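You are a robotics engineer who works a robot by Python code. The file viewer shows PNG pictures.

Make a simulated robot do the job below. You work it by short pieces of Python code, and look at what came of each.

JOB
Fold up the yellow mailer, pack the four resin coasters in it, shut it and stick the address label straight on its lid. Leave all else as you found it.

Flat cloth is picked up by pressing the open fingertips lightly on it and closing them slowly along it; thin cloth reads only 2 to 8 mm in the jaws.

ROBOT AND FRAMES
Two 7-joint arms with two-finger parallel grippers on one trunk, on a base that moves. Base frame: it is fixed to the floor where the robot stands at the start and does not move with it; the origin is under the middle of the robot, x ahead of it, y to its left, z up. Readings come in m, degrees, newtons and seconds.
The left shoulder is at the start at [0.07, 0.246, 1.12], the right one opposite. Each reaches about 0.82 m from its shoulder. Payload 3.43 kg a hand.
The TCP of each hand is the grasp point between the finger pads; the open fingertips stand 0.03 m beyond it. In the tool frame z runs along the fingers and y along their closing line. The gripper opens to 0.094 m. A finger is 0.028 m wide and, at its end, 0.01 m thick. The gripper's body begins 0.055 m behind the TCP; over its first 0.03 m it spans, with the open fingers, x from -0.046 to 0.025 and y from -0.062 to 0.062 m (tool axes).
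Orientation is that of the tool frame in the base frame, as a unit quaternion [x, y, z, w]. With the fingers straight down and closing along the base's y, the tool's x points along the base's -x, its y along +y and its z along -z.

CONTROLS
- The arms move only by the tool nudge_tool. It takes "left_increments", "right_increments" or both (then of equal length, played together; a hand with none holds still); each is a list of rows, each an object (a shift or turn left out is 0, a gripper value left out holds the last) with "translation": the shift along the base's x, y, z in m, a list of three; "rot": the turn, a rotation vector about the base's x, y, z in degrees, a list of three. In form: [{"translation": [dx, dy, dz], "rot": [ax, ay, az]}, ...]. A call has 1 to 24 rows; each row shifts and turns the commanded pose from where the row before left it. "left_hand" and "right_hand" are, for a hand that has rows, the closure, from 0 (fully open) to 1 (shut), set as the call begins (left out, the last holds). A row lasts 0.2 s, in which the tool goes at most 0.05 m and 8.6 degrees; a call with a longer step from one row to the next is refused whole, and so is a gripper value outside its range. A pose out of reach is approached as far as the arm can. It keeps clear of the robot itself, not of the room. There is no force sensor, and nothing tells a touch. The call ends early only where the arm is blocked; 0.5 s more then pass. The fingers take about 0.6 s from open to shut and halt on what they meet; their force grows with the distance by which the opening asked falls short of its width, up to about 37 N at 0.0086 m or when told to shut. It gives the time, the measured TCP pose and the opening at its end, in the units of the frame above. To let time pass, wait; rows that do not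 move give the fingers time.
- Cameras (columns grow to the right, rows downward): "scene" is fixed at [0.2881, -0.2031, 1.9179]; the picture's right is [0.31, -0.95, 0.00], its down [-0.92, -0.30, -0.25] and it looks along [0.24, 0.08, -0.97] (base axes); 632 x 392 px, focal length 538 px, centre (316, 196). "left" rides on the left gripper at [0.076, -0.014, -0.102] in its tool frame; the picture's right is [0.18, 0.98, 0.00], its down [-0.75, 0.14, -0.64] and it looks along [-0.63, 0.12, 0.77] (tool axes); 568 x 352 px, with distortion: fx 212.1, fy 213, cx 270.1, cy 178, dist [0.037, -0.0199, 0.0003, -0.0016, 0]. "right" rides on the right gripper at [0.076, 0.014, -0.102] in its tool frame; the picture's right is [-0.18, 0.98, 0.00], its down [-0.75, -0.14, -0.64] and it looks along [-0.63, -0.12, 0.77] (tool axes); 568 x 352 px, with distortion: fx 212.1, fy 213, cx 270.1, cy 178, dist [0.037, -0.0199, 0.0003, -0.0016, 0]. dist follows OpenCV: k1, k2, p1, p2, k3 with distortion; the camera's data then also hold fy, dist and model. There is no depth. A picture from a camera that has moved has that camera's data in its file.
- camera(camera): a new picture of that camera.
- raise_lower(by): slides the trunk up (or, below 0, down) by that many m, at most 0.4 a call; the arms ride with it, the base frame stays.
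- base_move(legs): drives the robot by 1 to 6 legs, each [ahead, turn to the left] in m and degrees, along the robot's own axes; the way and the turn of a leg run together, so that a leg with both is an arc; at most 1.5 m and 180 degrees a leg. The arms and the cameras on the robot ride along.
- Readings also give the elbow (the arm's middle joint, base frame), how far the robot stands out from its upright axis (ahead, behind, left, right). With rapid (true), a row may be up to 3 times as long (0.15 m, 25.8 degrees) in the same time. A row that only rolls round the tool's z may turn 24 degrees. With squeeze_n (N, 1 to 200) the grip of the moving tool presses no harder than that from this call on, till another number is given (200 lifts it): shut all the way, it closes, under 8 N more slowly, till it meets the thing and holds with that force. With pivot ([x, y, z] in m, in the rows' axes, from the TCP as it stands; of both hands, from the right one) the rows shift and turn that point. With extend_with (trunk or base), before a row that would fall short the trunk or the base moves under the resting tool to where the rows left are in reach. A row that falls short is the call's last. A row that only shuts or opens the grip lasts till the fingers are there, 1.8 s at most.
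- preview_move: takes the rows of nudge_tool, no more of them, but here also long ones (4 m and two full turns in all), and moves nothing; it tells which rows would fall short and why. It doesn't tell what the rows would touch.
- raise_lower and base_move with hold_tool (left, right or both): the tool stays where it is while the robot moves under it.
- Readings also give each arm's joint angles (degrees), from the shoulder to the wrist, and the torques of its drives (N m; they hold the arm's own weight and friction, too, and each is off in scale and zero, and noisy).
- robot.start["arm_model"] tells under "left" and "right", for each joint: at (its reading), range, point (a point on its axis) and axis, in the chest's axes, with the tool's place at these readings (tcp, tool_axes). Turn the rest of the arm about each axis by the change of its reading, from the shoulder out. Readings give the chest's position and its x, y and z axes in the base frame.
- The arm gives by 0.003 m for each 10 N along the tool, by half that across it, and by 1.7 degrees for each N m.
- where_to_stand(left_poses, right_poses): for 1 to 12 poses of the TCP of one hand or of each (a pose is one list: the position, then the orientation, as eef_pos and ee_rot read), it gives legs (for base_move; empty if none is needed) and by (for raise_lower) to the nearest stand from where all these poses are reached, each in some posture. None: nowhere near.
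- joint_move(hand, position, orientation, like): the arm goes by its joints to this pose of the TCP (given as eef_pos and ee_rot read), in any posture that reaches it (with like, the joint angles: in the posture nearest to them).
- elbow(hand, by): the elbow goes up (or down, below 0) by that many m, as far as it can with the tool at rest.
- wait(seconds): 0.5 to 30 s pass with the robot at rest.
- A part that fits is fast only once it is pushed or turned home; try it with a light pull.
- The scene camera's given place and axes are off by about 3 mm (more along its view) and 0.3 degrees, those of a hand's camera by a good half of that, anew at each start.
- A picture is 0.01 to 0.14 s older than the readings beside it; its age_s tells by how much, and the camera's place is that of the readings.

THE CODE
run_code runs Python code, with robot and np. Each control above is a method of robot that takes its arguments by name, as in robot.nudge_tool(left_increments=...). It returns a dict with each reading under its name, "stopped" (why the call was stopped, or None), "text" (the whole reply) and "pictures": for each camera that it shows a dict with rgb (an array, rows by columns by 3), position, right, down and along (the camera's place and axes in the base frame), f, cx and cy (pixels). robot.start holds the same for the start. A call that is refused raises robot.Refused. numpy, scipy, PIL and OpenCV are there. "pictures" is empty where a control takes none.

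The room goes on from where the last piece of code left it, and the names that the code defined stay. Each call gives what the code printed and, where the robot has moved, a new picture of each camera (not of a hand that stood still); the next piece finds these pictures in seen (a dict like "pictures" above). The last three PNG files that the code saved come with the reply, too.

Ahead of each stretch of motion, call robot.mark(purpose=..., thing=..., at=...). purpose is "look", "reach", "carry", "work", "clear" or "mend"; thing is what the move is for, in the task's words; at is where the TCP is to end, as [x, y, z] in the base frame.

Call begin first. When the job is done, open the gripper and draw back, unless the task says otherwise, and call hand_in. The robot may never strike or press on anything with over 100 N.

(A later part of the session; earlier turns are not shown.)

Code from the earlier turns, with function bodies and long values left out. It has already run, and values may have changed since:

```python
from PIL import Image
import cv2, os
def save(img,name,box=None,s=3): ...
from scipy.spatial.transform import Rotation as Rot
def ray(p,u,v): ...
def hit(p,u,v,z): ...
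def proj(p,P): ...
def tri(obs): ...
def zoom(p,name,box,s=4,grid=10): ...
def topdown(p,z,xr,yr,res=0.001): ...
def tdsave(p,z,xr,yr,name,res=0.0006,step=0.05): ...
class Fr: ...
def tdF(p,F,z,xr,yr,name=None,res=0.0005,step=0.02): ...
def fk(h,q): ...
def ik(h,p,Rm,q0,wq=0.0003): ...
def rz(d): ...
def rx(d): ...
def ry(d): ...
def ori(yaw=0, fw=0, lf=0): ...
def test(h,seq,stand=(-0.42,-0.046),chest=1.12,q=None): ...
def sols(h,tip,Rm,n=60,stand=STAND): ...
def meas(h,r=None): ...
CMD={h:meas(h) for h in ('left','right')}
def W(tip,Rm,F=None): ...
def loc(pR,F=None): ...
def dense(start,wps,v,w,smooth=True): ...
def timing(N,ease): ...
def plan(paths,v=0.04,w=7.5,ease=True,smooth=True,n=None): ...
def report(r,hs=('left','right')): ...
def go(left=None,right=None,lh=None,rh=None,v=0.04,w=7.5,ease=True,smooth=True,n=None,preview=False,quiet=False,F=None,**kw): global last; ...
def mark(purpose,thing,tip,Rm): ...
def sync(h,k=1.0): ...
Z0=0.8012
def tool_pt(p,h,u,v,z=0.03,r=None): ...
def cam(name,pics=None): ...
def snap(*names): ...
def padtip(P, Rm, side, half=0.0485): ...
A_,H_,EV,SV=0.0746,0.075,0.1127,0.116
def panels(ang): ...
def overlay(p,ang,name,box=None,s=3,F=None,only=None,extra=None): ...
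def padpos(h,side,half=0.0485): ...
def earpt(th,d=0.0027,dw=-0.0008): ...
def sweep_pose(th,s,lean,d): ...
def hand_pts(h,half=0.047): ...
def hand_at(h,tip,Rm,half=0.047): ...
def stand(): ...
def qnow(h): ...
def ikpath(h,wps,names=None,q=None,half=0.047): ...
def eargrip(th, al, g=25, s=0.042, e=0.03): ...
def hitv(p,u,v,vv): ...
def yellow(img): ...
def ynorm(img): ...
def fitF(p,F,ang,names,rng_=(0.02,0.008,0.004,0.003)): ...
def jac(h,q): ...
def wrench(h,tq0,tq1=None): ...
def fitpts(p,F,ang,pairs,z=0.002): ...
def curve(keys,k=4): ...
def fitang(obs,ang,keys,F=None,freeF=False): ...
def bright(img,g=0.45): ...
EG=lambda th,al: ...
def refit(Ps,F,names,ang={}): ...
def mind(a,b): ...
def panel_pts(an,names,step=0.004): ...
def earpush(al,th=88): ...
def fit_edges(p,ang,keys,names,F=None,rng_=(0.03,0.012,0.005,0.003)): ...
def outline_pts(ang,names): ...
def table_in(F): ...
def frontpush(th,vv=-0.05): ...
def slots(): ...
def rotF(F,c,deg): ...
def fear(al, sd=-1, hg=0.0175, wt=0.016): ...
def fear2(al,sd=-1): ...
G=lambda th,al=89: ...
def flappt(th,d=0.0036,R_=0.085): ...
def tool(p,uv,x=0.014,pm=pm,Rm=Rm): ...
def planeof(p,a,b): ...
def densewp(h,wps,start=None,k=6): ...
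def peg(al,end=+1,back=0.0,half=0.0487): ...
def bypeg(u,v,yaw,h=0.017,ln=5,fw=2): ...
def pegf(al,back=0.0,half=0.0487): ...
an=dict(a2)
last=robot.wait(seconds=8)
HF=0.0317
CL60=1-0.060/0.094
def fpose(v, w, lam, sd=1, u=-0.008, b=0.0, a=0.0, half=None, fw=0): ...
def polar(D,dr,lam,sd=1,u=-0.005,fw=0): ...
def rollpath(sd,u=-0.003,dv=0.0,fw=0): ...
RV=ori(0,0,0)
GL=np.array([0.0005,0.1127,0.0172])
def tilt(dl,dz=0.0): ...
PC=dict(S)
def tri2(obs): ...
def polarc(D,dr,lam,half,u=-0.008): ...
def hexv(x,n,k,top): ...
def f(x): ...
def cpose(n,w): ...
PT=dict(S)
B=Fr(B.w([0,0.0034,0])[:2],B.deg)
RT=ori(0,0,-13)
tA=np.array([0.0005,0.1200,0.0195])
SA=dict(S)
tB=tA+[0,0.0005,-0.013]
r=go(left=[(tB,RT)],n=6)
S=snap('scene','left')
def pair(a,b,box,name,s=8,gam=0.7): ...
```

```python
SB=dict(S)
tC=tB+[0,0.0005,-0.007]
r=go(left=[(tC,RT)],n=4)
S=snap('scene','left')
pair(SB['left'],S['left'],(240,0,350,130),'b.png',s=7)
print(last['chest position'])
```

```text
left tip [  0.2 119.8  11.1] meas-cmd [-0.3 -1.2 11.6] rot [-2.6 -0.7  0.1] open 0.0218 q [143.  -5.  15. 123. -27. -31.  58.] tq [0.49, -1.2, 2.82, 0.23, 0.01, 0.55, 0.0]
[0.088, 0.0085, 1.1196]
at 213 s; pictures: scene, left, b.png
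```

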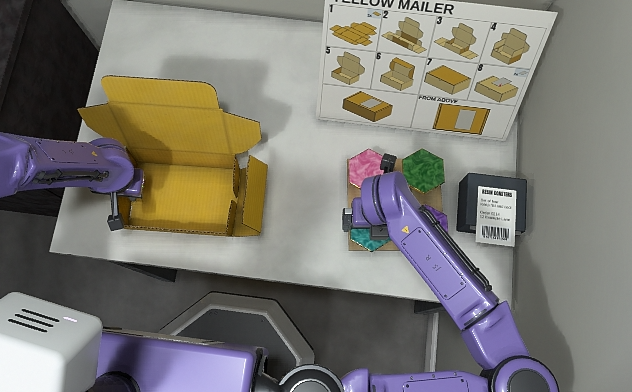

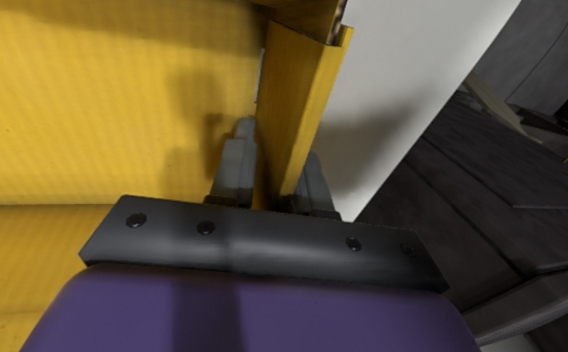

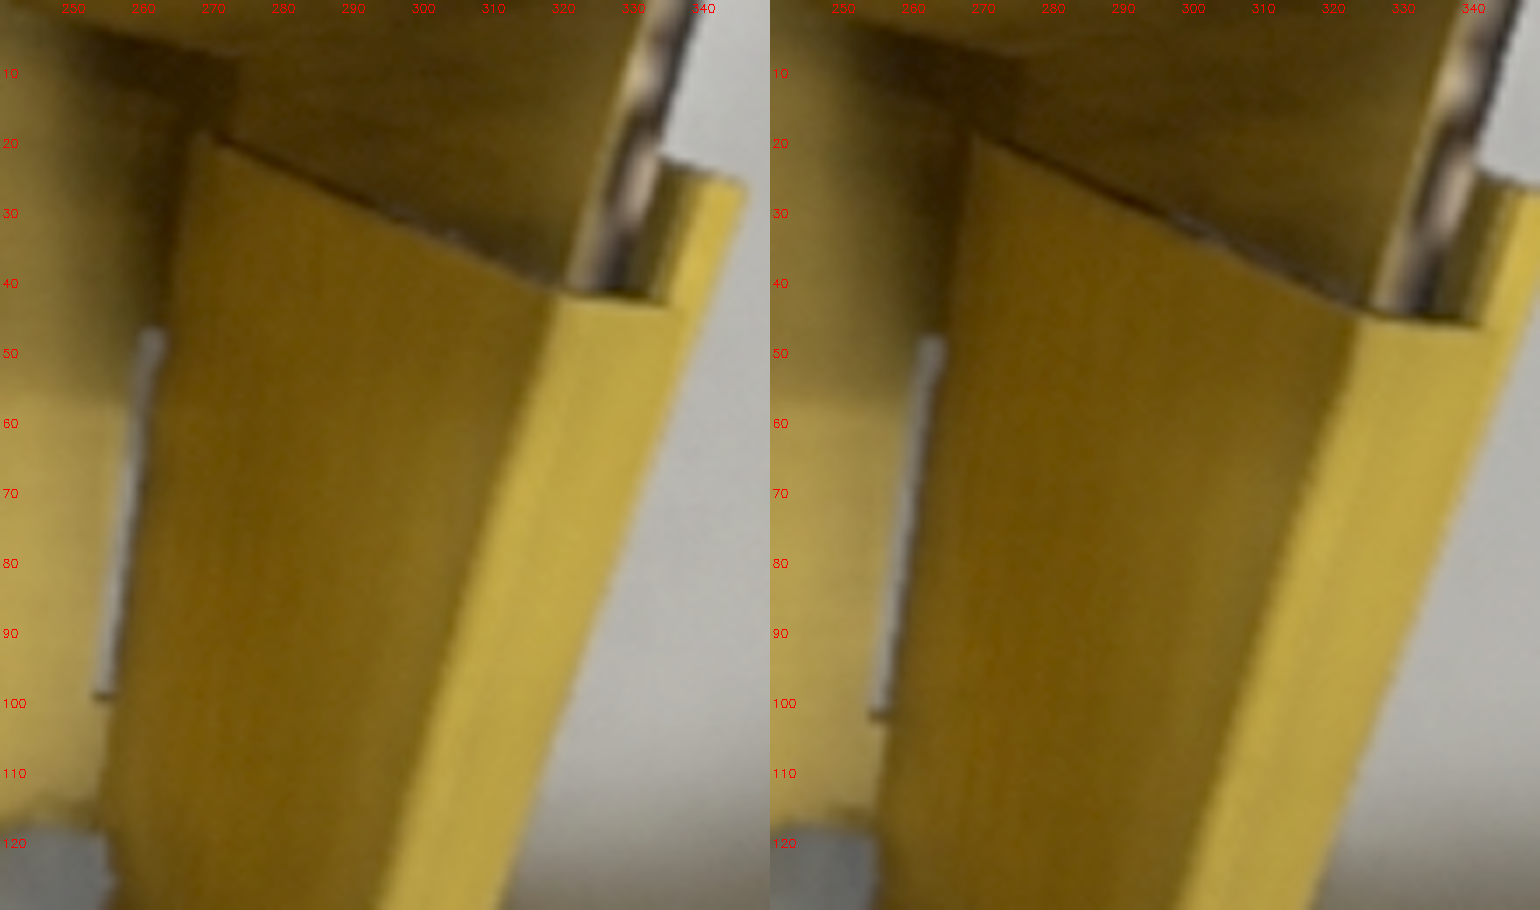

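```python
SC_=dict(S)
tD=np.array([0.0005,0.1195,0.0095])
r=go(left=[(tD,RT)],n=3,quiet=True)
r=go(left=[(tD,RT)],lh=1-0.034/0.094,n=3,squeeze_n=200)
S=snap('scene','left')
pair(SC_['left'],S['left'],(230,0,360,130),'b.png',s=6)
```

```text
left tip [ -0.6 120.7   9.4] meas-cmd [-1.1  1.2 -0.1] rot [ 0.1  0.1 -0.2] open 0.0321 q [142.  -8.  15. 122. -26. -33.  60.] tq [11.82, 2.02, 1.19, -3.1, -0.24, -0.5, -0.02]
at 215 s; pictures: scene, left, b.png
```

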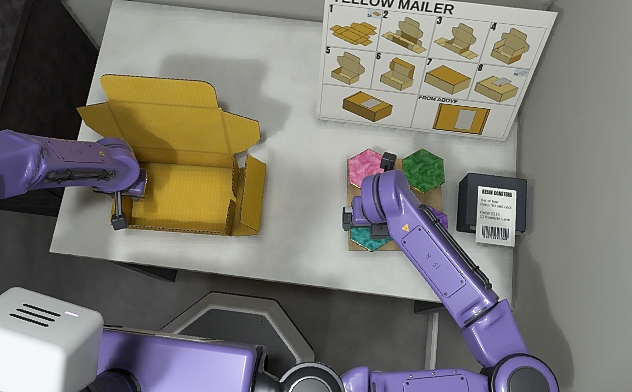

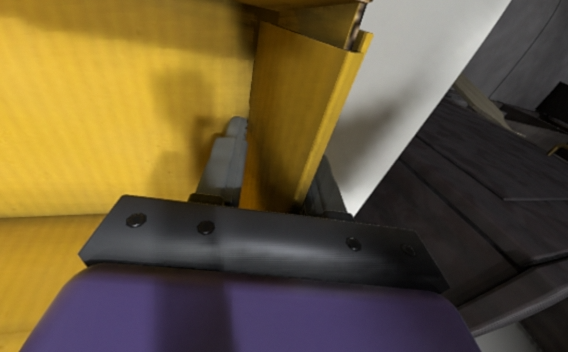

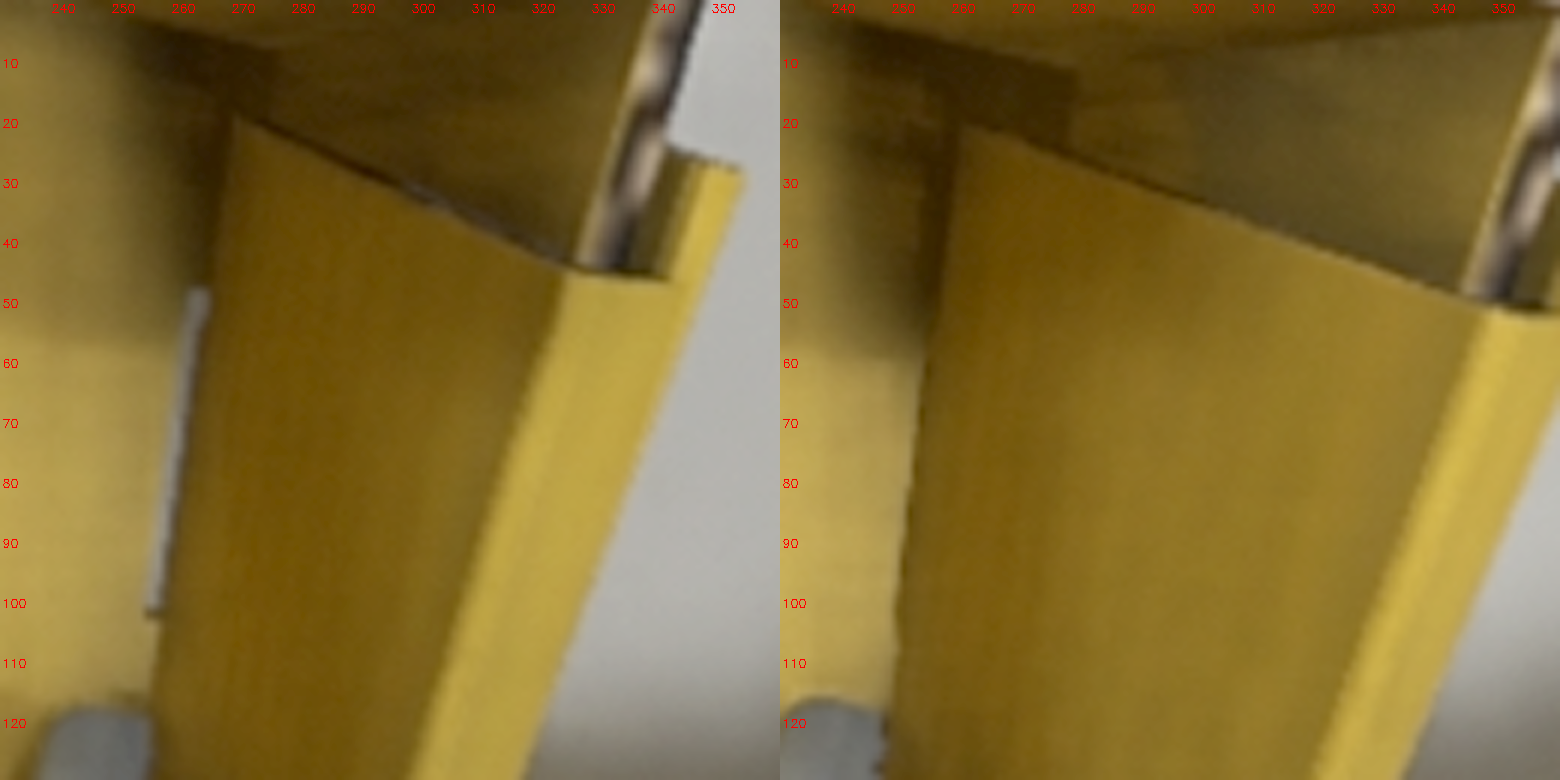

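```python
def mkcam(h,tip,Rm,F,base):
    s=1 if h=='right' else -1
    pw,Rw=W(tip,Rm,F); Mt=np.array([[-0.18*s,0.98,0],[-0.75,-0.14*s,-0.64],[-0.63,-0.12*s,0.77]])
    p=dict(base); p.update(position=pw+Rw@np.array([0.0746,0.0128 if s==1 else -0.0124,-0.102]),right=Rw@Mt[0],down=Rw@Mt[1],along=Rw@Mt[2]); return p
p180=mkcam('left',(-0.0062,0.0955,0.0705),ori(0,0,22),B,S['left'])
pr_,Rr_=W((-0.0018,-0.0169,0.006),rz(2.1)@ori(90,0,-15),B)
for uv in [(51.5,103.5),(107.5,89),(127.5,136),(67.5,152.5)]: print('block',tool(p180,uv,-0.046,pr_,Rr_).round(1))
for uv in [(80,25),(105,85),(55,22),(68,85),(95,36),(89,73)]: print('rail',tool(p180,uv,-0.02,pr_,Rr_).round(1))
pm,Rm=meas('left'); p=cam('left',S)
for x in (0.016,0.02,0.025):
    print(x,[tool(p,uv,x,pm,Rm).round(1) for uv in [(122,196),(415,230),(79,254),(449,288)]])
# strip tilt from its two long edges, in the hand camera
for nm_,P_,pts in (('SA',SA,[(317.7,40),(333.3,42),(337,23),(344,24.5)]),('SC',SC_,[(324,44),(341.5,46.5),(345.5,25.5),(353.5,27)])):
    p=cam('left',P_); o=B.l(p['position'])-[0,0,Z0]; out=[]
    for uv in pts:
        d=B.R.T@ray(p,*uv)[1]; out.append(round(float(np.degrees(np.arctan2(d[1],-d[2]))),2))
    print(nm_,o.round(4),out)
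pair(S['left'],S['left'],(300,10,400,90),'b.png',s=8)
```

```text
block [-46.   16.2 -89.1]
block [-46.   19.3 -61.9]
block [-46.  -12.9 -58.8]
block [-46.  -12.5 -92.4]
rail [-20.   46.7 -56.7]
rail [-20.   12.8 -53.4]
rail [-20.  48. -68.]
rail [-20.   15.5 -73.1]
rail [-20.   41.2 -50.6]
rail [-20.   21.1 -60.2]
0.016 [array([ 16. , -51.3, -51.3]), array([ 16. ,  55.8, -49.9]), array([ 16. , -51.1, -71.8]), array([ 16. ,  54.9, -71.8])]
0.02 [array([ 20. , -48.6, -54.7]), array([ 20. ,  51. , -53.5]), array([ 20. , -48.5, -73.9]), array([ 20. ,  50.2, -73.9])]
0.025 [array([ 25. , -45.3, -59.1]), array([ 25. ,  45.1, -58. ]), array([ 25. , -45.2, -76.5]), array([ 25. ,  44.3, -76.4])]
SA [-0.0764  0.0807  0.1469] [23.15, 26.57, 26.08, 27.57]
SC [-0.0761  0.0837  0.1388] [23.77, 27.62, 26.96, 28.63]
at 215 s; pictures: b.png
```

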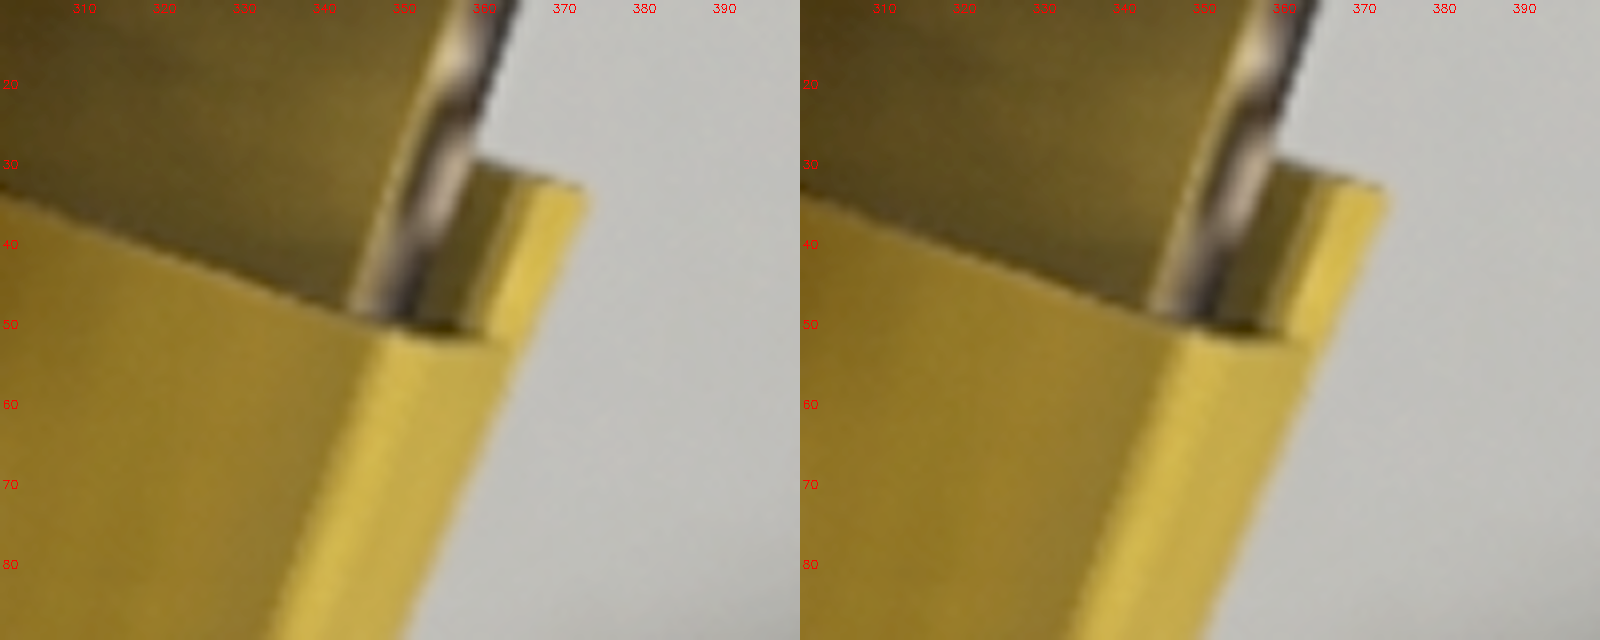

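```python
mark('mend','hold the yellow mailer by its left wall',tD-[0,0,0.002],RT)
r=go(left=[(tD-[0,0,0.002],RT)],lh=1.0,n=5,squeeze_n=20)
S=snap('scene','right','left'); ps=cam('scene',S)
zoom(S['scene'],'a.png',(190,140,290,250),s=8)
an.update(sideR=37,inR=85)
overlay(ps,an,'b.png',box=(70,60,300,260),s=5)
```

```text
left tip [ -0.9 119.3   9.8] meas-cmd [-1.4 -0.2  2.3] rot [-1.8 -0.1  0.1] open 0.0228 q [142.  -6.  15. 123. -26. -32.  59.] tq [9.04, 0.35, 0.8, -1.8, -0.37, -0.99, -0.12]
at 216 s; pictures: scene, left, a.png, b.png
```

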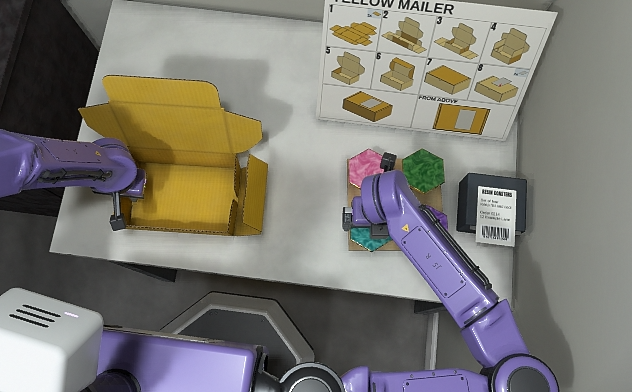

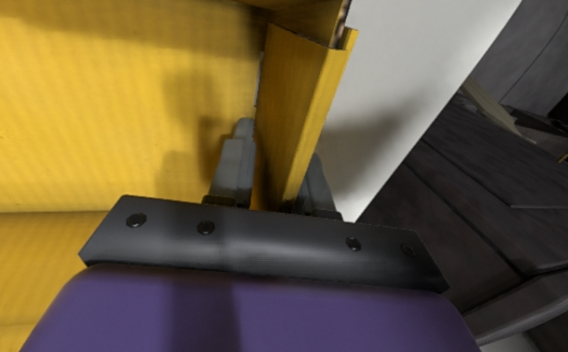

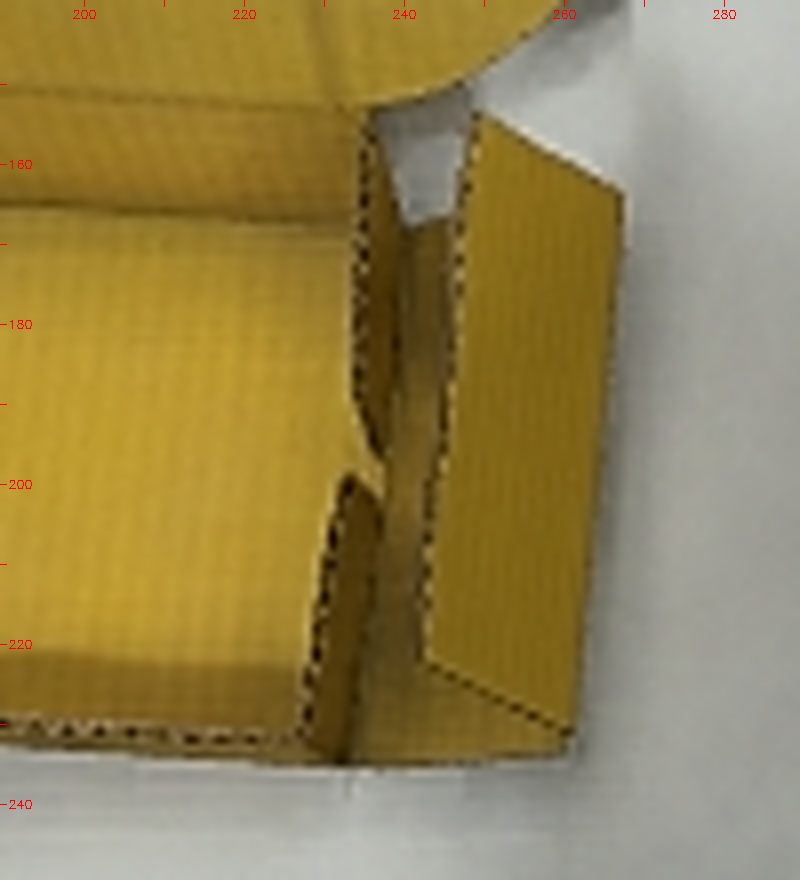

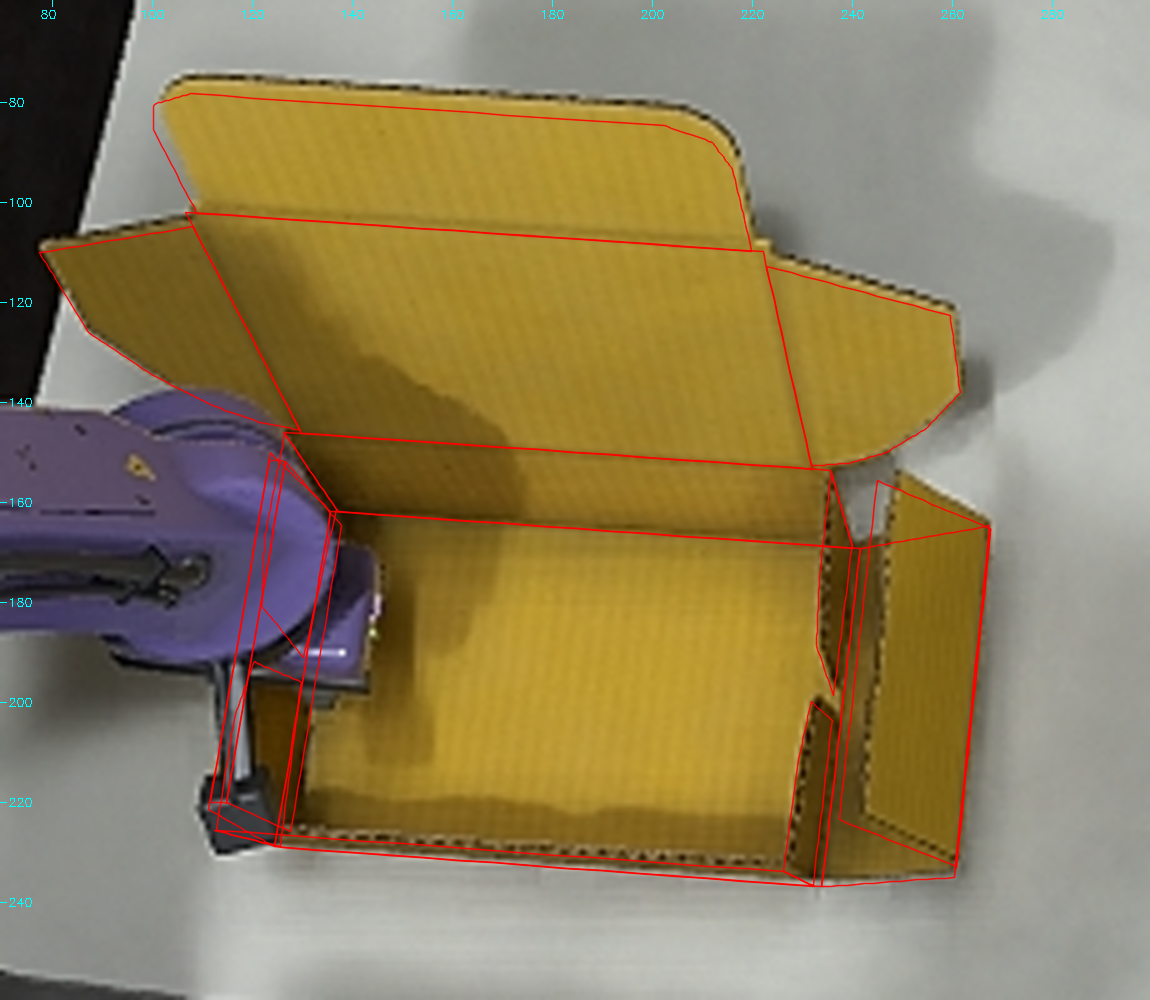

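```python
ob=[(ps,'inR',1,(242.6,221.8)),(ps,'inR',2,(249.2,153.3)),(ps,'sideR',1,(260.6,233.8)),(ps,'sideR',2,(267.3,163.2)),(ps,'sideR',0,(233.3,235.3)),(ps,'sideR',3,(241,167.7)),(ps,'dustL',5,(77.5,108.3)),(ps,'dustR',5,(260.5,120.5)),(ps,'back',1,(235.6,152.8))]
a2,F2=fitang(ob,an,['sideR','inR','back','lid'],freeF=True)
B=Fr(B.w([0.0008,-0.0003,0])[:2],B.deg+0.25); an.update(sideR=a2['sideR'],inR=a2['inR'])
PIT=27.0
def ppose(v,w,lam,sd,b=0.0,a=0.0,half=None,pit=PIT,u=None):
    # as fpose, with the hand pitched so that its block side goes down; (v,w) is for the fingers' lowest corner
    half=HF if half is None else half; u=-sd*0.042 if u is None else u
    Rm=rx(-sd*lam)@ry(sd*pit)@ori(0 if sd>0 else 180); l=np.radians(lam)
    out=np.array([0,sd*np.cos(l),-np.sin(l)]); up=np.array([0,sd*np.sin(l),np.cos(l)])
    return np.array([u,sd*v,w])+(half+b)*out+(0.014*np.sin(np.radians(pit))-a)*up,Rm
def cpt(th,ph,s=0.047,off=0.001):
    d=lambda x:np.array([np.cos(np.radians(x)),np.sin(np.radians(x))])
    return np.array([SV,0.001])+0.0757*d(th)+0.0066*d(th+ph/2)+s*d(th+ph)+off*d(th+ph-90)
st=[(37,77,40,0.012),(47,83,41,0.001),(59,88,40,0.001),(71,91,36,0.001),(82,93,29,0.001),(90,94,22,0.001)]
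wr=[]
for th,ph,lam,off in st:
    c=cpt(th,ph,off=off); k=float(np.interp(th+ph+lam,[165,195],[1,0])); pose=ppose(c[0],c[1],lam,-1,b=0.0095*k,a=0.002*k); wr.append(pose)
    O=np.array([c[0],c[1]])+(0.0634+0.0095*k)*np.array([np.cos(np.radians(lam)),-np.sin(np.radians(lam))])
    print(th,c.round(4),'O',O.round(4),'gap to outer wall',round(((O[0]-SV)*np.sin(np.radians(th))-(O[1]-0.001)*np.cos(np.radians(th)))*1000-1,1),'along',round(np.hypot(O[0]-SV,O[1])*1000))
def seat(sd,wI=0.017,op=0.021,tau=12.0,half=None):
    t,Rm=ppose(0.1090,wI,-tau,sd,half=(op+0.0034)/2); return t,Rm
wr+= [ppose(0.0590,0.0585,16,-1),ppose(0.0585,0.040,10,-1),ppose(0.067,0.029,4,-1),ppose(0.079,0.021,-4,-1),seat(-1,0.0195,tau=13)]
ap=[((-0.036,-0.385,0.09),ori(184)),((-0.01,-0.30,0.108),rx(16)@ry(-12)@ori(182)),((0.03,-0.228,0.10),rx(34)@ry(-24)@ori(180))]
print(wr[0][0]); ikpath('right',ap+wr[::2],half=0.03)
obs=panel_pts(an,['lid','tuck','dustR','back','front'])
print([round(mind(obs,hand_at('right',t,Rm,0.03))*1000) for t,Rm in ap+wr])
print('flap',[round(mind(panel_pts(an,['inR','sideR']),hand_at('right',t,Rm,0.03))*1000) for t,Rm in densewp('right',ap+wr[:1],k=3)])
print('to left',[round(mind(hand_at('left',*loc(CMD['left']),0.012),hand_at('right',t,Rm,0.03))*1000) for t,Rm in wr[-4:]])
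```

```text
{'sideR': 36.9, 'inR': 76.8, 'back': 83.7, 'lid': -8.2} res [-0.4 -0.1  0.4  0.4 -0.2 -0.4  0.1  0.   0.6  0.1  0.5  0.2  0.1 -0.1 -1.   0.  -0.1 -0. ] (array([0.003 , 0.0004, 0.    ]), np.float64(13.774221480525423))
37 [0.17   0.1008] O [0.2258 0.0539] gap to outer wall 22.8 along 122
47 [0.1384 0.0996] O [0.1919 0.053 ] gap to outer wall 19.1 along 93
59 [0.1146 0.0988] O [0.1651 0.0564] gap to outer wall 12.6 along 75
71 [0.0933 0.094 ] O [0.1446 0.0567] gap to outer wall 7.9 along 63
82 [0.0757 0.0862] O [0.1311 0.0555] gap to outer wall 6.4 along 58
90 [0.0642 0.0789] O [0.123  0.0552] gap to outer wall 6.0 along 56
[ 0.042  -0.2043  0.0776]
0 [ 88.  84.  90. 129.  54. 108.   3.] err 0.0 elbow [-0.31 -0.58  0.32] wrist [-0.036 -0.385  0.31 ] low [-0.048 -0.416  0.09 ]
1 [ 86.  83.  94. 134.  67.  83.  23.] err 0.0 elbow [-0.3  -0.58  0.32] wrist [-0.056 -0.359  0.315] low [-0.022 -0.338  0.094]
2 [ 77.  80.  93. 135.  68.  51.  45.] err 0.0 elbow [-0.29 -0.58  0.3 ] wrist [-0.059 -0.34   0.267] low [ 0.017 -0.258  0.073]
3 [ 72.  77.  91. 133.  63.  39.  55.] err 0.0 elbow [-0.28 -0.58  0.29] wrist [-0.058 -0.33   0.228] low [ 0.03  -0.231  0.047]
4 [ 71.  66.  92. 133.  47.  45.  70.] err 0.0 elbow [-0.23 -0.56  0.27] wrist [-0.058 -0.271  0.231] low [ 0.03  -0.171  0.051]
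5 [ 78.  52.  88. 131.  35.  64.  74.] err 0.0 elbow [-0.17 -0.52  0.28] wrist [-0.058 -0.202  0.248] low [ 0.03  -0.138  0.051]
6 [ 84.  39.  82. 126.  29.  79.  73.] err 0.0 elbow [-0.12 -0.47  0.29] wrist [-0.058 -0.145  0.244] low [ 0.03  -0.128  0.039]
7 [ 89.  31.  75. 122.  27.  89.  70.] err 0.0 elbow [-0.1  -0.44  0.31] wrist [-0.058 -0.113  0.229] low [ 0.03  -0.139  0.024]
8 [ 96.  20.  68. 117.  28. 102.  64.] err 0.0 elbow [-0.07 -0.39  0.34] wrist [-0.058 -0.075  0.219] low [ 0.03  -0.082  0.013]
[193, 134, 63, 45, 36, 36, 36, 34, 32, 28, 27, 25, 24, 23]
flap [173, 171, 170, 146, 124, 101, 80, 59, 38, 29, 20, 11]
to left [74, 72, 57, 33]
at 216 s; pictures: none, as the robot has not moved
```

```python
st=[(37,77,43,0.012),(47,83,45,0.001),(59,88,44,0.001),(71,91,38,0.001),(82,93,30,0.001),(90,94,22,0.001)]
wr=[]
for th,ph,lam,off in st:
    c=cpt(th,ph,off=off); k=float(np.interp(th+ph+lam,[165,195],[1,0])); wr.append(ppose(c[0],c[1],lam,-1,b=0.0095*k,a=0.002*k))
wr+= [ppose(0.0590,0.0585,16,-1),ppose(0.0585,0.040,10,-1),ppose(0.067,0.029,4,-1),ppose(0.079,0.021,-4,-1),seat(-1,0.0205,tau=13)]
mark('mend','reach the sprung right side wall',*wr[0])
r=go(right=ap+wr[:1],rh=CL60,v=0.035,quiet=True)
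mark('mend','roll the right inner wall over the ears again',*wr[-1])
r=go(right=wr[1:],v=0.015)
S=snap('scene','right'); an.update(sideR=90,inR=163)
overlay(cam('right',S),an,'b.png',s=2,only=['sideR','inR','stripR','front','back','base']); zoom(S['scene'],'a.png',(90,110,330,260),s=5)
```

```text
right tip [  43.5 -119.8   31. ] meas-cmd [ 1.5 -0.3  1.6] rot [0.2 0.2 0.1] open 0.0598 q [ 94.  21.  70. 116.  26. 104.  61.] tq [13.75, 0.76, 7.64, -0.37, -0.42, 0.25, 0.01]
at 222 s; pictures: scene, right, b.png, a.png
```

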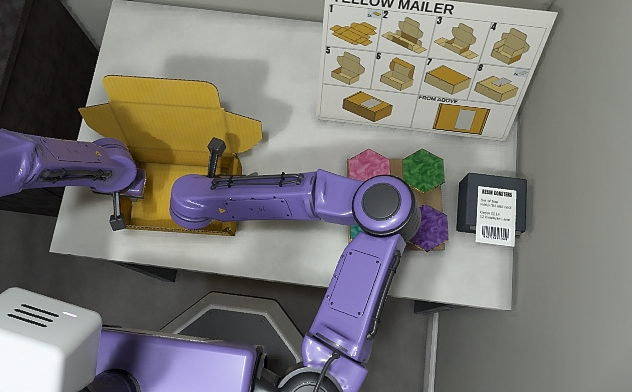

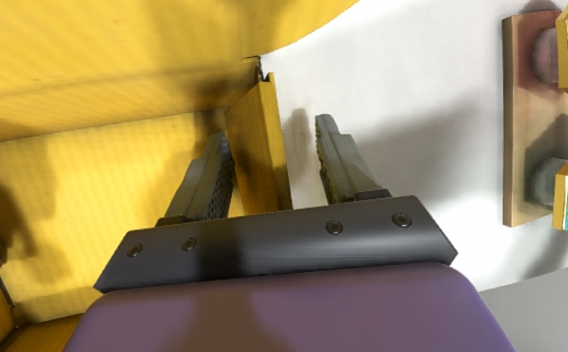

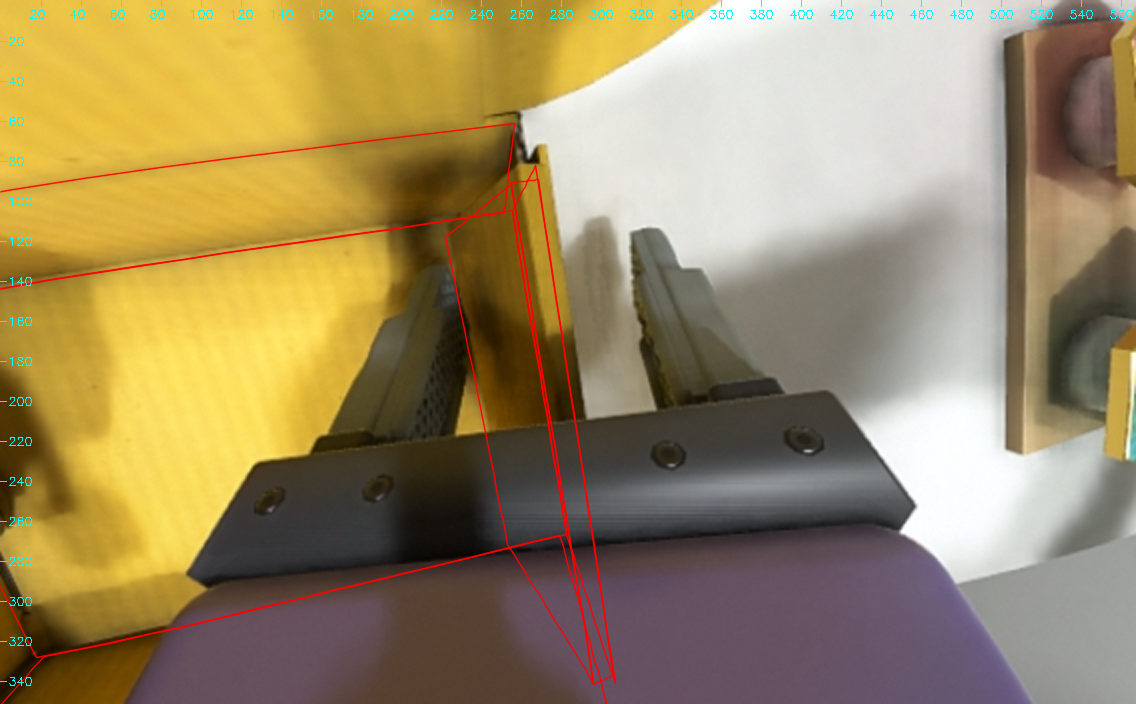

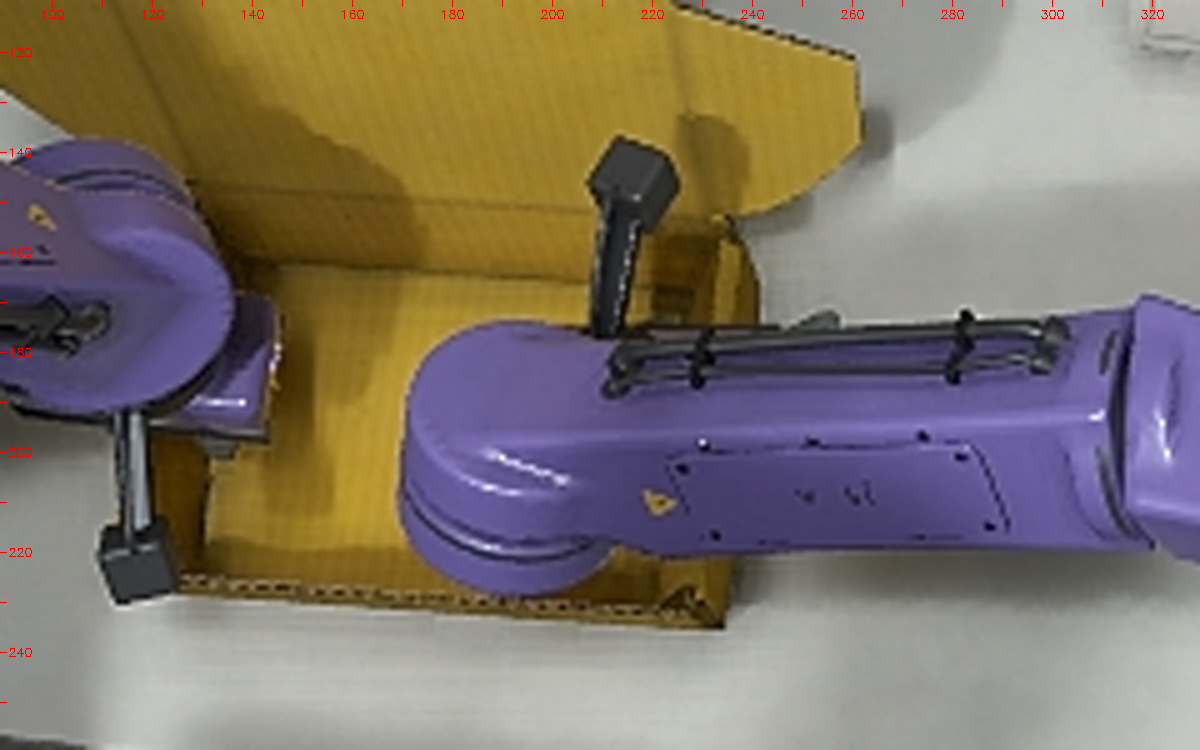

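```python
sR=seat(-1,0.0190,tau=13.3)
mark('mend','press the right inner wall out against the ears',*sR)
r=go(right=[sR],rh=1.0,n=7,squeeze_n=15)
S=snap('scene','right'); SR0=dict(S)
zoom(bright(S['right']['rgb']) if False else S['right'],'b.png',(200,40,330,220),s=6)
```

```text
right tip [  44.2 -119.8   27.7] meas-cmd [ 2.2 -0.3 -0.3] rot [ 1.3 -0.   0. ] open 0.0214 q [ 93.  22.  70. 117.  25. 103.  62.] tq [11.78, 0.43, 6.31, -0.2, -0.03, 0.66, -0.22]
at 226 s; pictures: scene, right, b.png
```

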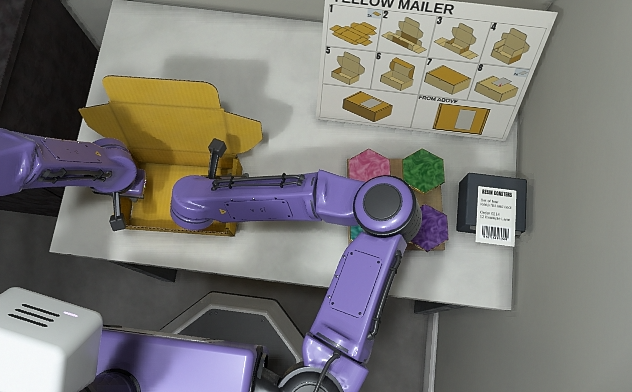

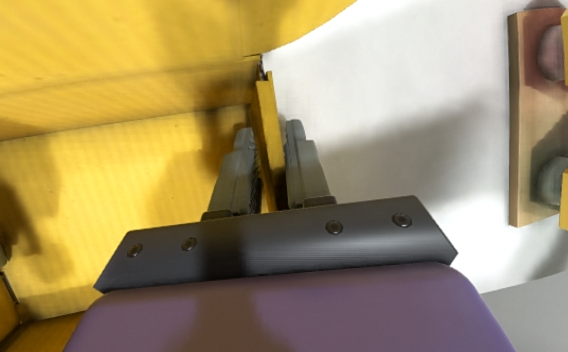

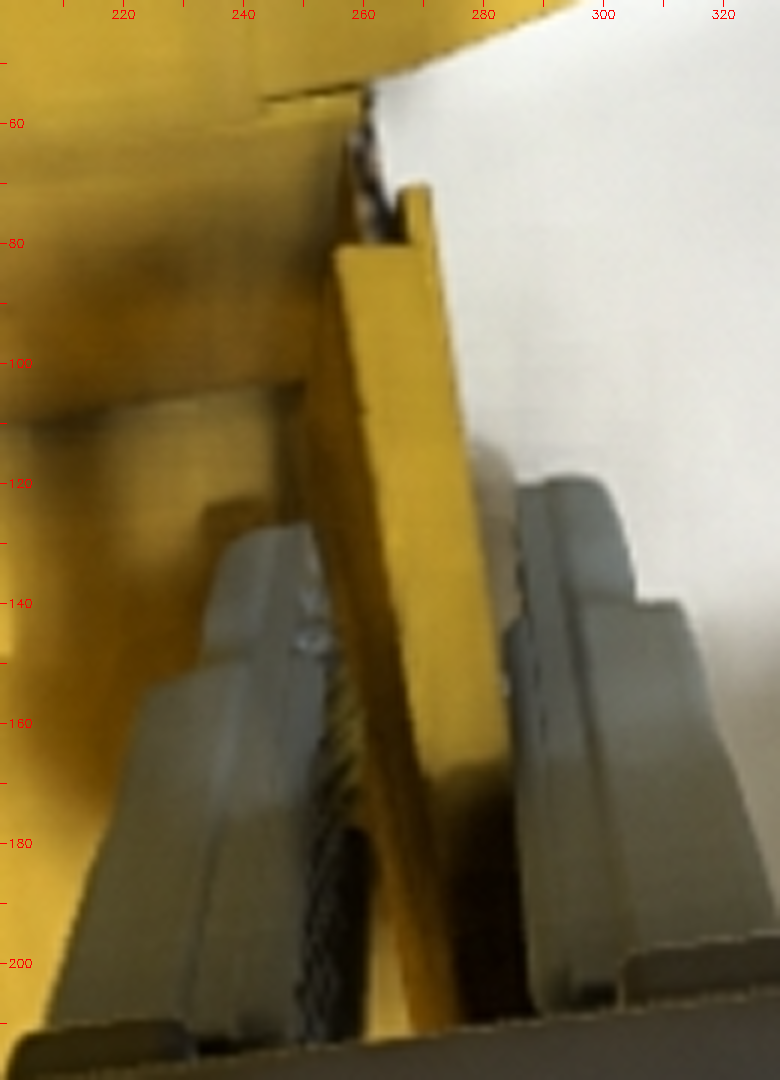

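```python
def presscmd(tip,Rm,Fb,Ff):
    z=Rm[:,2]; f=np.array([0,0,Fb+Ff]); d=(0.0003*(f@z)*z+0.00015*(f-(f@z)*z))
    M=np.cross(Rm@np.array([-0.046,0,-0.060]),[0,0,Fb]); Rc=Rot.from_rotvec(-np.radians(1.7)*M).as_matrix()@Rm
    return np.array(tip)-0.03*z-d+0.03*Rc[:,2],Rc
def rep2(h):
    t,Rm=loc(meas(h)); ct,cR=loc(CMD[h]); z=Rm[:,2]; d=(t-0.03*z)-(ct-0.03*cR[:,2]); f=(d@z)*z/0.0003+(d-(d@z)*z)/0.00015
    blk=t+Rm@np.array([-0.046,0,-0.090])
    print('force',f.round(0),'moment',(np.degrees(Rot.from_matrix(Rm@cR.T).as_rotvec())/1.7).round(2),'block edge',(blk*1000).round(1))
t,Rm=seat(-1,0.0115,tau=13.3); t=t+[0.001,-0.0008,0]
c1=presscmd(t,Rm,25,26); print(loc(CMD['right'])[0],c1[0])
mark('mend','press the top of the right wall down',t,Rm)
r=go(right=[c1],n=8); rep2('right')
S=snap('scene','right'); SR1=dict(S)
pair(SR0['right'],S['right'],(220,40,310,200),'b.png',s=6,gam=0.8)
```

```text
[ 0.042  -0.1194  0.028 ] [ 0.0473 -0.1217  0.0078]
right tip [  45.2 -118.5   21.1] meas-cmd [-2.1  3.2 13.3] rot [2.2 0.8 0.5] open 0.0227 q [ 92.  22.  69. 117.  22. 102.  64.] tq [1.94, 0.55, -3.63, -2.26, 1.06, -0.04, -0.1]
force [ 9.  6. 54.] moment [1.3  0.49 0.31] block edge [ -38.8 -107.5   76.2]
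at 228 s; pictures: scene, right, b.png
```

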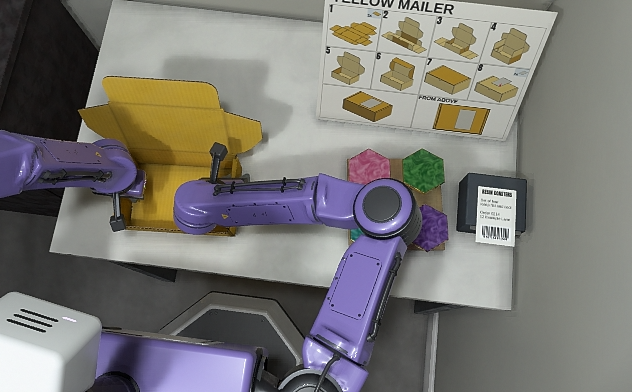

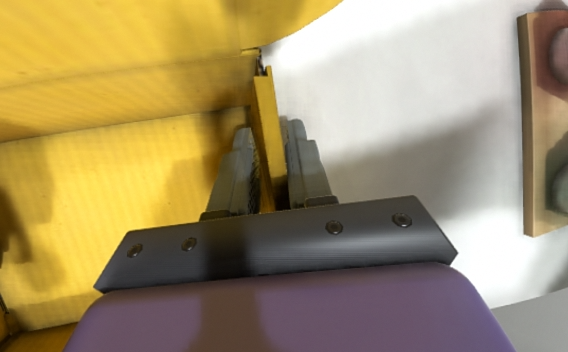

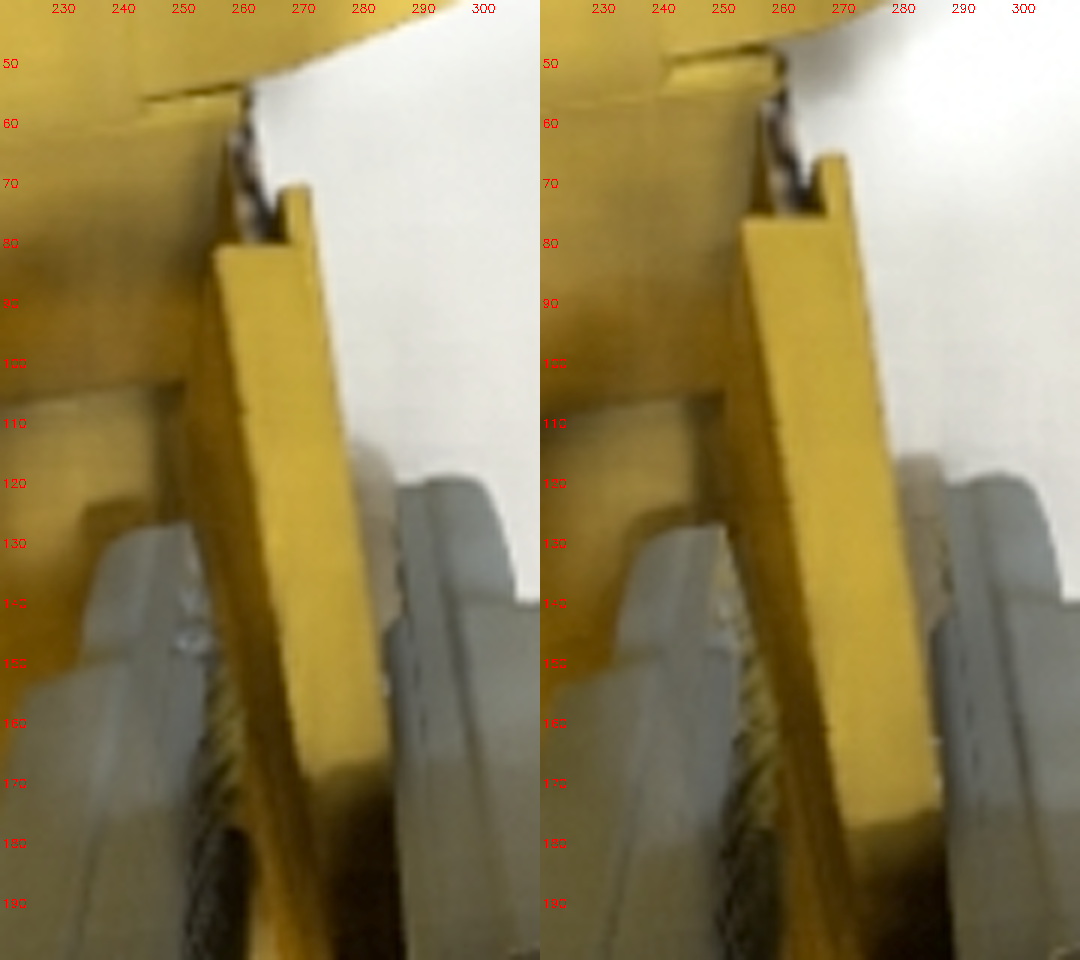

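```python
def edges_row(p,y,x0,x1):
    g=p['rgb'][y-2:y+3].astype(float); s=g.mean(0); return s[x0:x1]
for nm_,P_,pts in (('before',SR0,[(255.3,81),(267.7,80),(267.7,71),(271,70.5)]),('press',SR1,[(253.2,76.5),(267.2,75.5),(266.5,66),(270.3,65.3)])):
    p=cam('right',P_); o=B.l(p['position'])-[0,0,Z0]; out=[]
    for uv in pts:
        d=B.R.T@ray(p,*uv)[1]; out.append((o+d*(0.078-o[2])/d[2])[:2].round(4))
    print(nm_,o.round(4),out)
    for y in (100,130,155):
        row=p['rgb'][y].astype(float); gr=np.abs(np.diff(row,axis=0)).sum(1); 
        xs=np.arange(250,292); k=[x for x in xs if gr[x]>=gr[x-1] and gr[x]>gr[x+1] and gr[x]>35]
        e=[x+0.5+0.5*(gr[x-1]-gr[x+1])/(gr[x-1]-2*gr[x]+gr[x+1]) for x in k]
        vv=[]
        for x in e:
            d=B.R.T@ray(p,x,y)[1]; vv.append(round(float((o+d*(0.078-o[2])/d[2])[1]*1000),1))
        print('  row',y,np.round(e,1),vv)
report(last,['left'])
zoom(S['scene'],'a.png',(90,60,290,260),s=5)
```

```text
before [ 0.0508 -0.0994  0.1809] [array([ 0.0732, -0.1092]), array([ 0.0729, -0.1148]), array([ 0.0765, -0.1155]), array([ 0.0765, -0.117 ])]
  row 100 [258.7 275.4] [-109.3, -117.0]
  row 130 [251.9 263.5 279.4 286.3] [-103.7, -109.1, -116.7, -120.0]
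  row 155 [253.6 259.4 267.5 284.4 286.8] [-102.4, -105.2, -109.1, -117.3, -118.5]
press [ 0.0458 -0.1009  0.1741] [array([ 0.0722, -0.1083]), array([ 0.0718, -0.1143]), array([ 0.0755, -0.1146]), array([ 0.0756, -0.1162])]
  row 100 [257.4 275.7] [-108.5, -116.4]
  row 130 [250.7 262.4 279.7 287.5] [-103.4, -108.5, -116.2, -119.6]
  row 155 [252.7 255.5 258.1 266.5 284.2 287.5] [-102.4, -103.6, -104.8, -108.5, -116.5, -118.0]
left tip [ -3.1 120.7   7.8] meas-cmd [-3.3  0.9  0.3] rot [-1.8  0.1  0.4] open 0.0226 q [142.  -6.  15. 122. -26. -32.  59.] tq [9.31, 0.91, -0.23, -0.04, -0.36, -2.22, -0.19]
at 228 s; pictures: a.png
```

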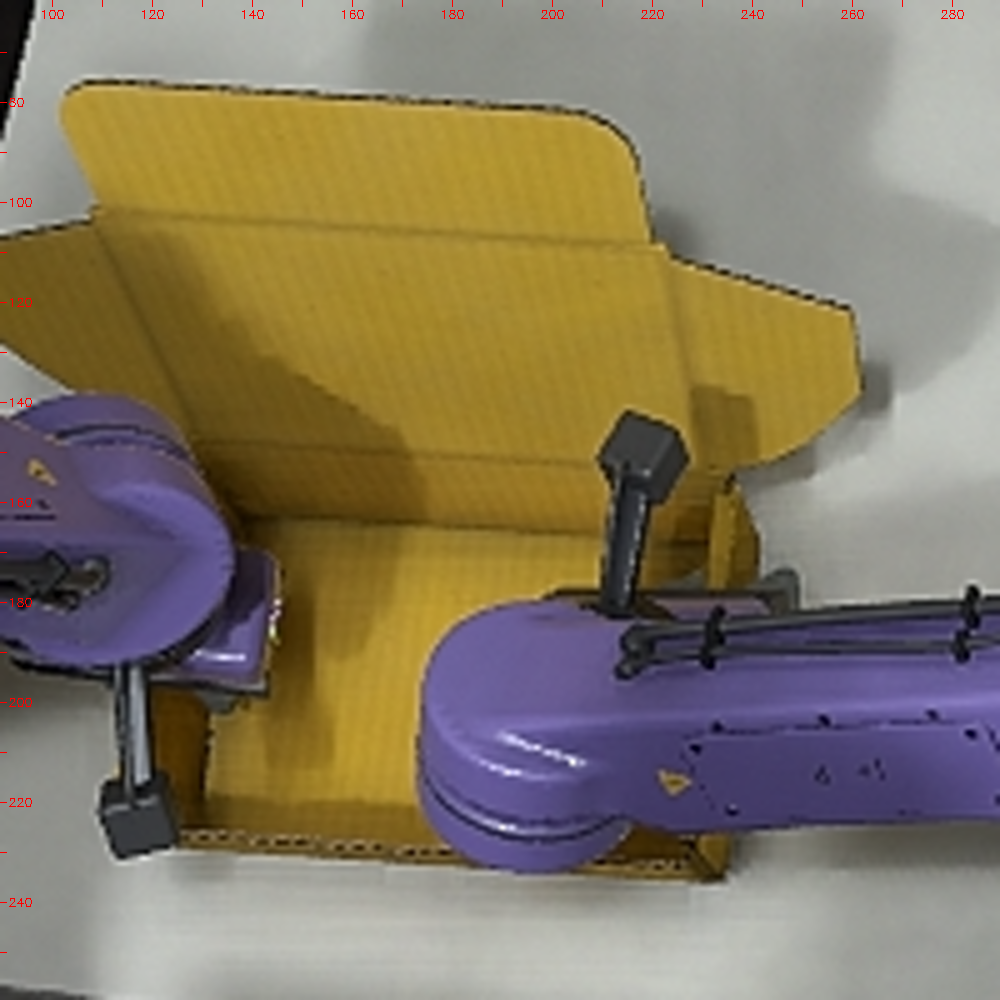

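```python
for nm_,P_ in (('PC vertical',PC),('PT vertical',PT),('SA',SA),('SB',SB),('SC',SC_)):
    p=cam('left',P_); 
    # work in a frame fixed to the hand's mid-plane direction: use box frame, camera height from reading
    o=B.l(p['position'])-[0,0,Z0]; print(nm_,o.round(4))
    for y in (60,90,115):
        row=p['rgb'][y-1:y+2].astype(float).mean(0); gr=np.abs(np.diff(row,axis=0)).sum(1)
        xs=np.arange(275,356); k=[x for x in xs if gr[x]>=gr[x-1] and gr[x]>gr[x+1] and gr[x]>22]
        e=[x+0.5+0.5*(gr[x-1]-gr[x+1])/(gr[x-1]-2*gr[x]+gr[x+1]) for x in k]
        print('  row',y,np.round(e,1),[round(float(np.degrees(np.arctan2((B.R.T@ray(p,x,y)[1])[1],-(B.R.T@ray(p,x,y)[1])[2]))),2) for x in e])
pair(PC['left'],SA['left'],(270,0,360,100),'b.png',s=8,gam=0.8)
zoom(PC['right'],'a.png',(0,100,110,200),s=9)
```

```text
PC vertical [-0.0782  0.1178  0.152 ]
  row 60 [293.1 316.  318.5] [0.48, 5.69, 6.25]
  row 90 [285.6 309.3] [0.25, 6.14]
  row 115 [279.5 301.6 317.8] [0.09, 6.03, 10.21]
PT vertical [-0.0777  0.0968  0.1507]
  row 60 [293.6 318.5] [7.96, 13.63]
  row 90 [286.5 309.8] [7.87, 13.65]
  row 115 [280.5 302.4 313.5 328.4] [7.78, 13.66, 16.56, 20.28]
SA [-0.0769  0.0813  0.1469]
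  row 60 [311.8 332.3] [23.06, 27.59]
  row 90 [302.8 305.1 321.8] [22.88, 23.44, 27.47]
  row 115 [296.6 313.1] [23.07, 27.38]
SB [-0.0764  0.0837  0.1442]
  row 60 [314.6 335. ] [23.21, 27.71]
  row 90 [304.7 323.8] [22.88, 27.47]
  row 115 [297.5 315.3] [22.83, 27.46]
SC [-0.0765  0.0844  0.1388]
  row 60 [318.9 320.2 342.4] [23.68, 23.97, 28.78]
  row 90 [310.1 331. ] [23.69, 28.67]
  row 115 [302.4 321.7] [23.62, 28.59]
at 228 s; pictures: b.png, a.png
```

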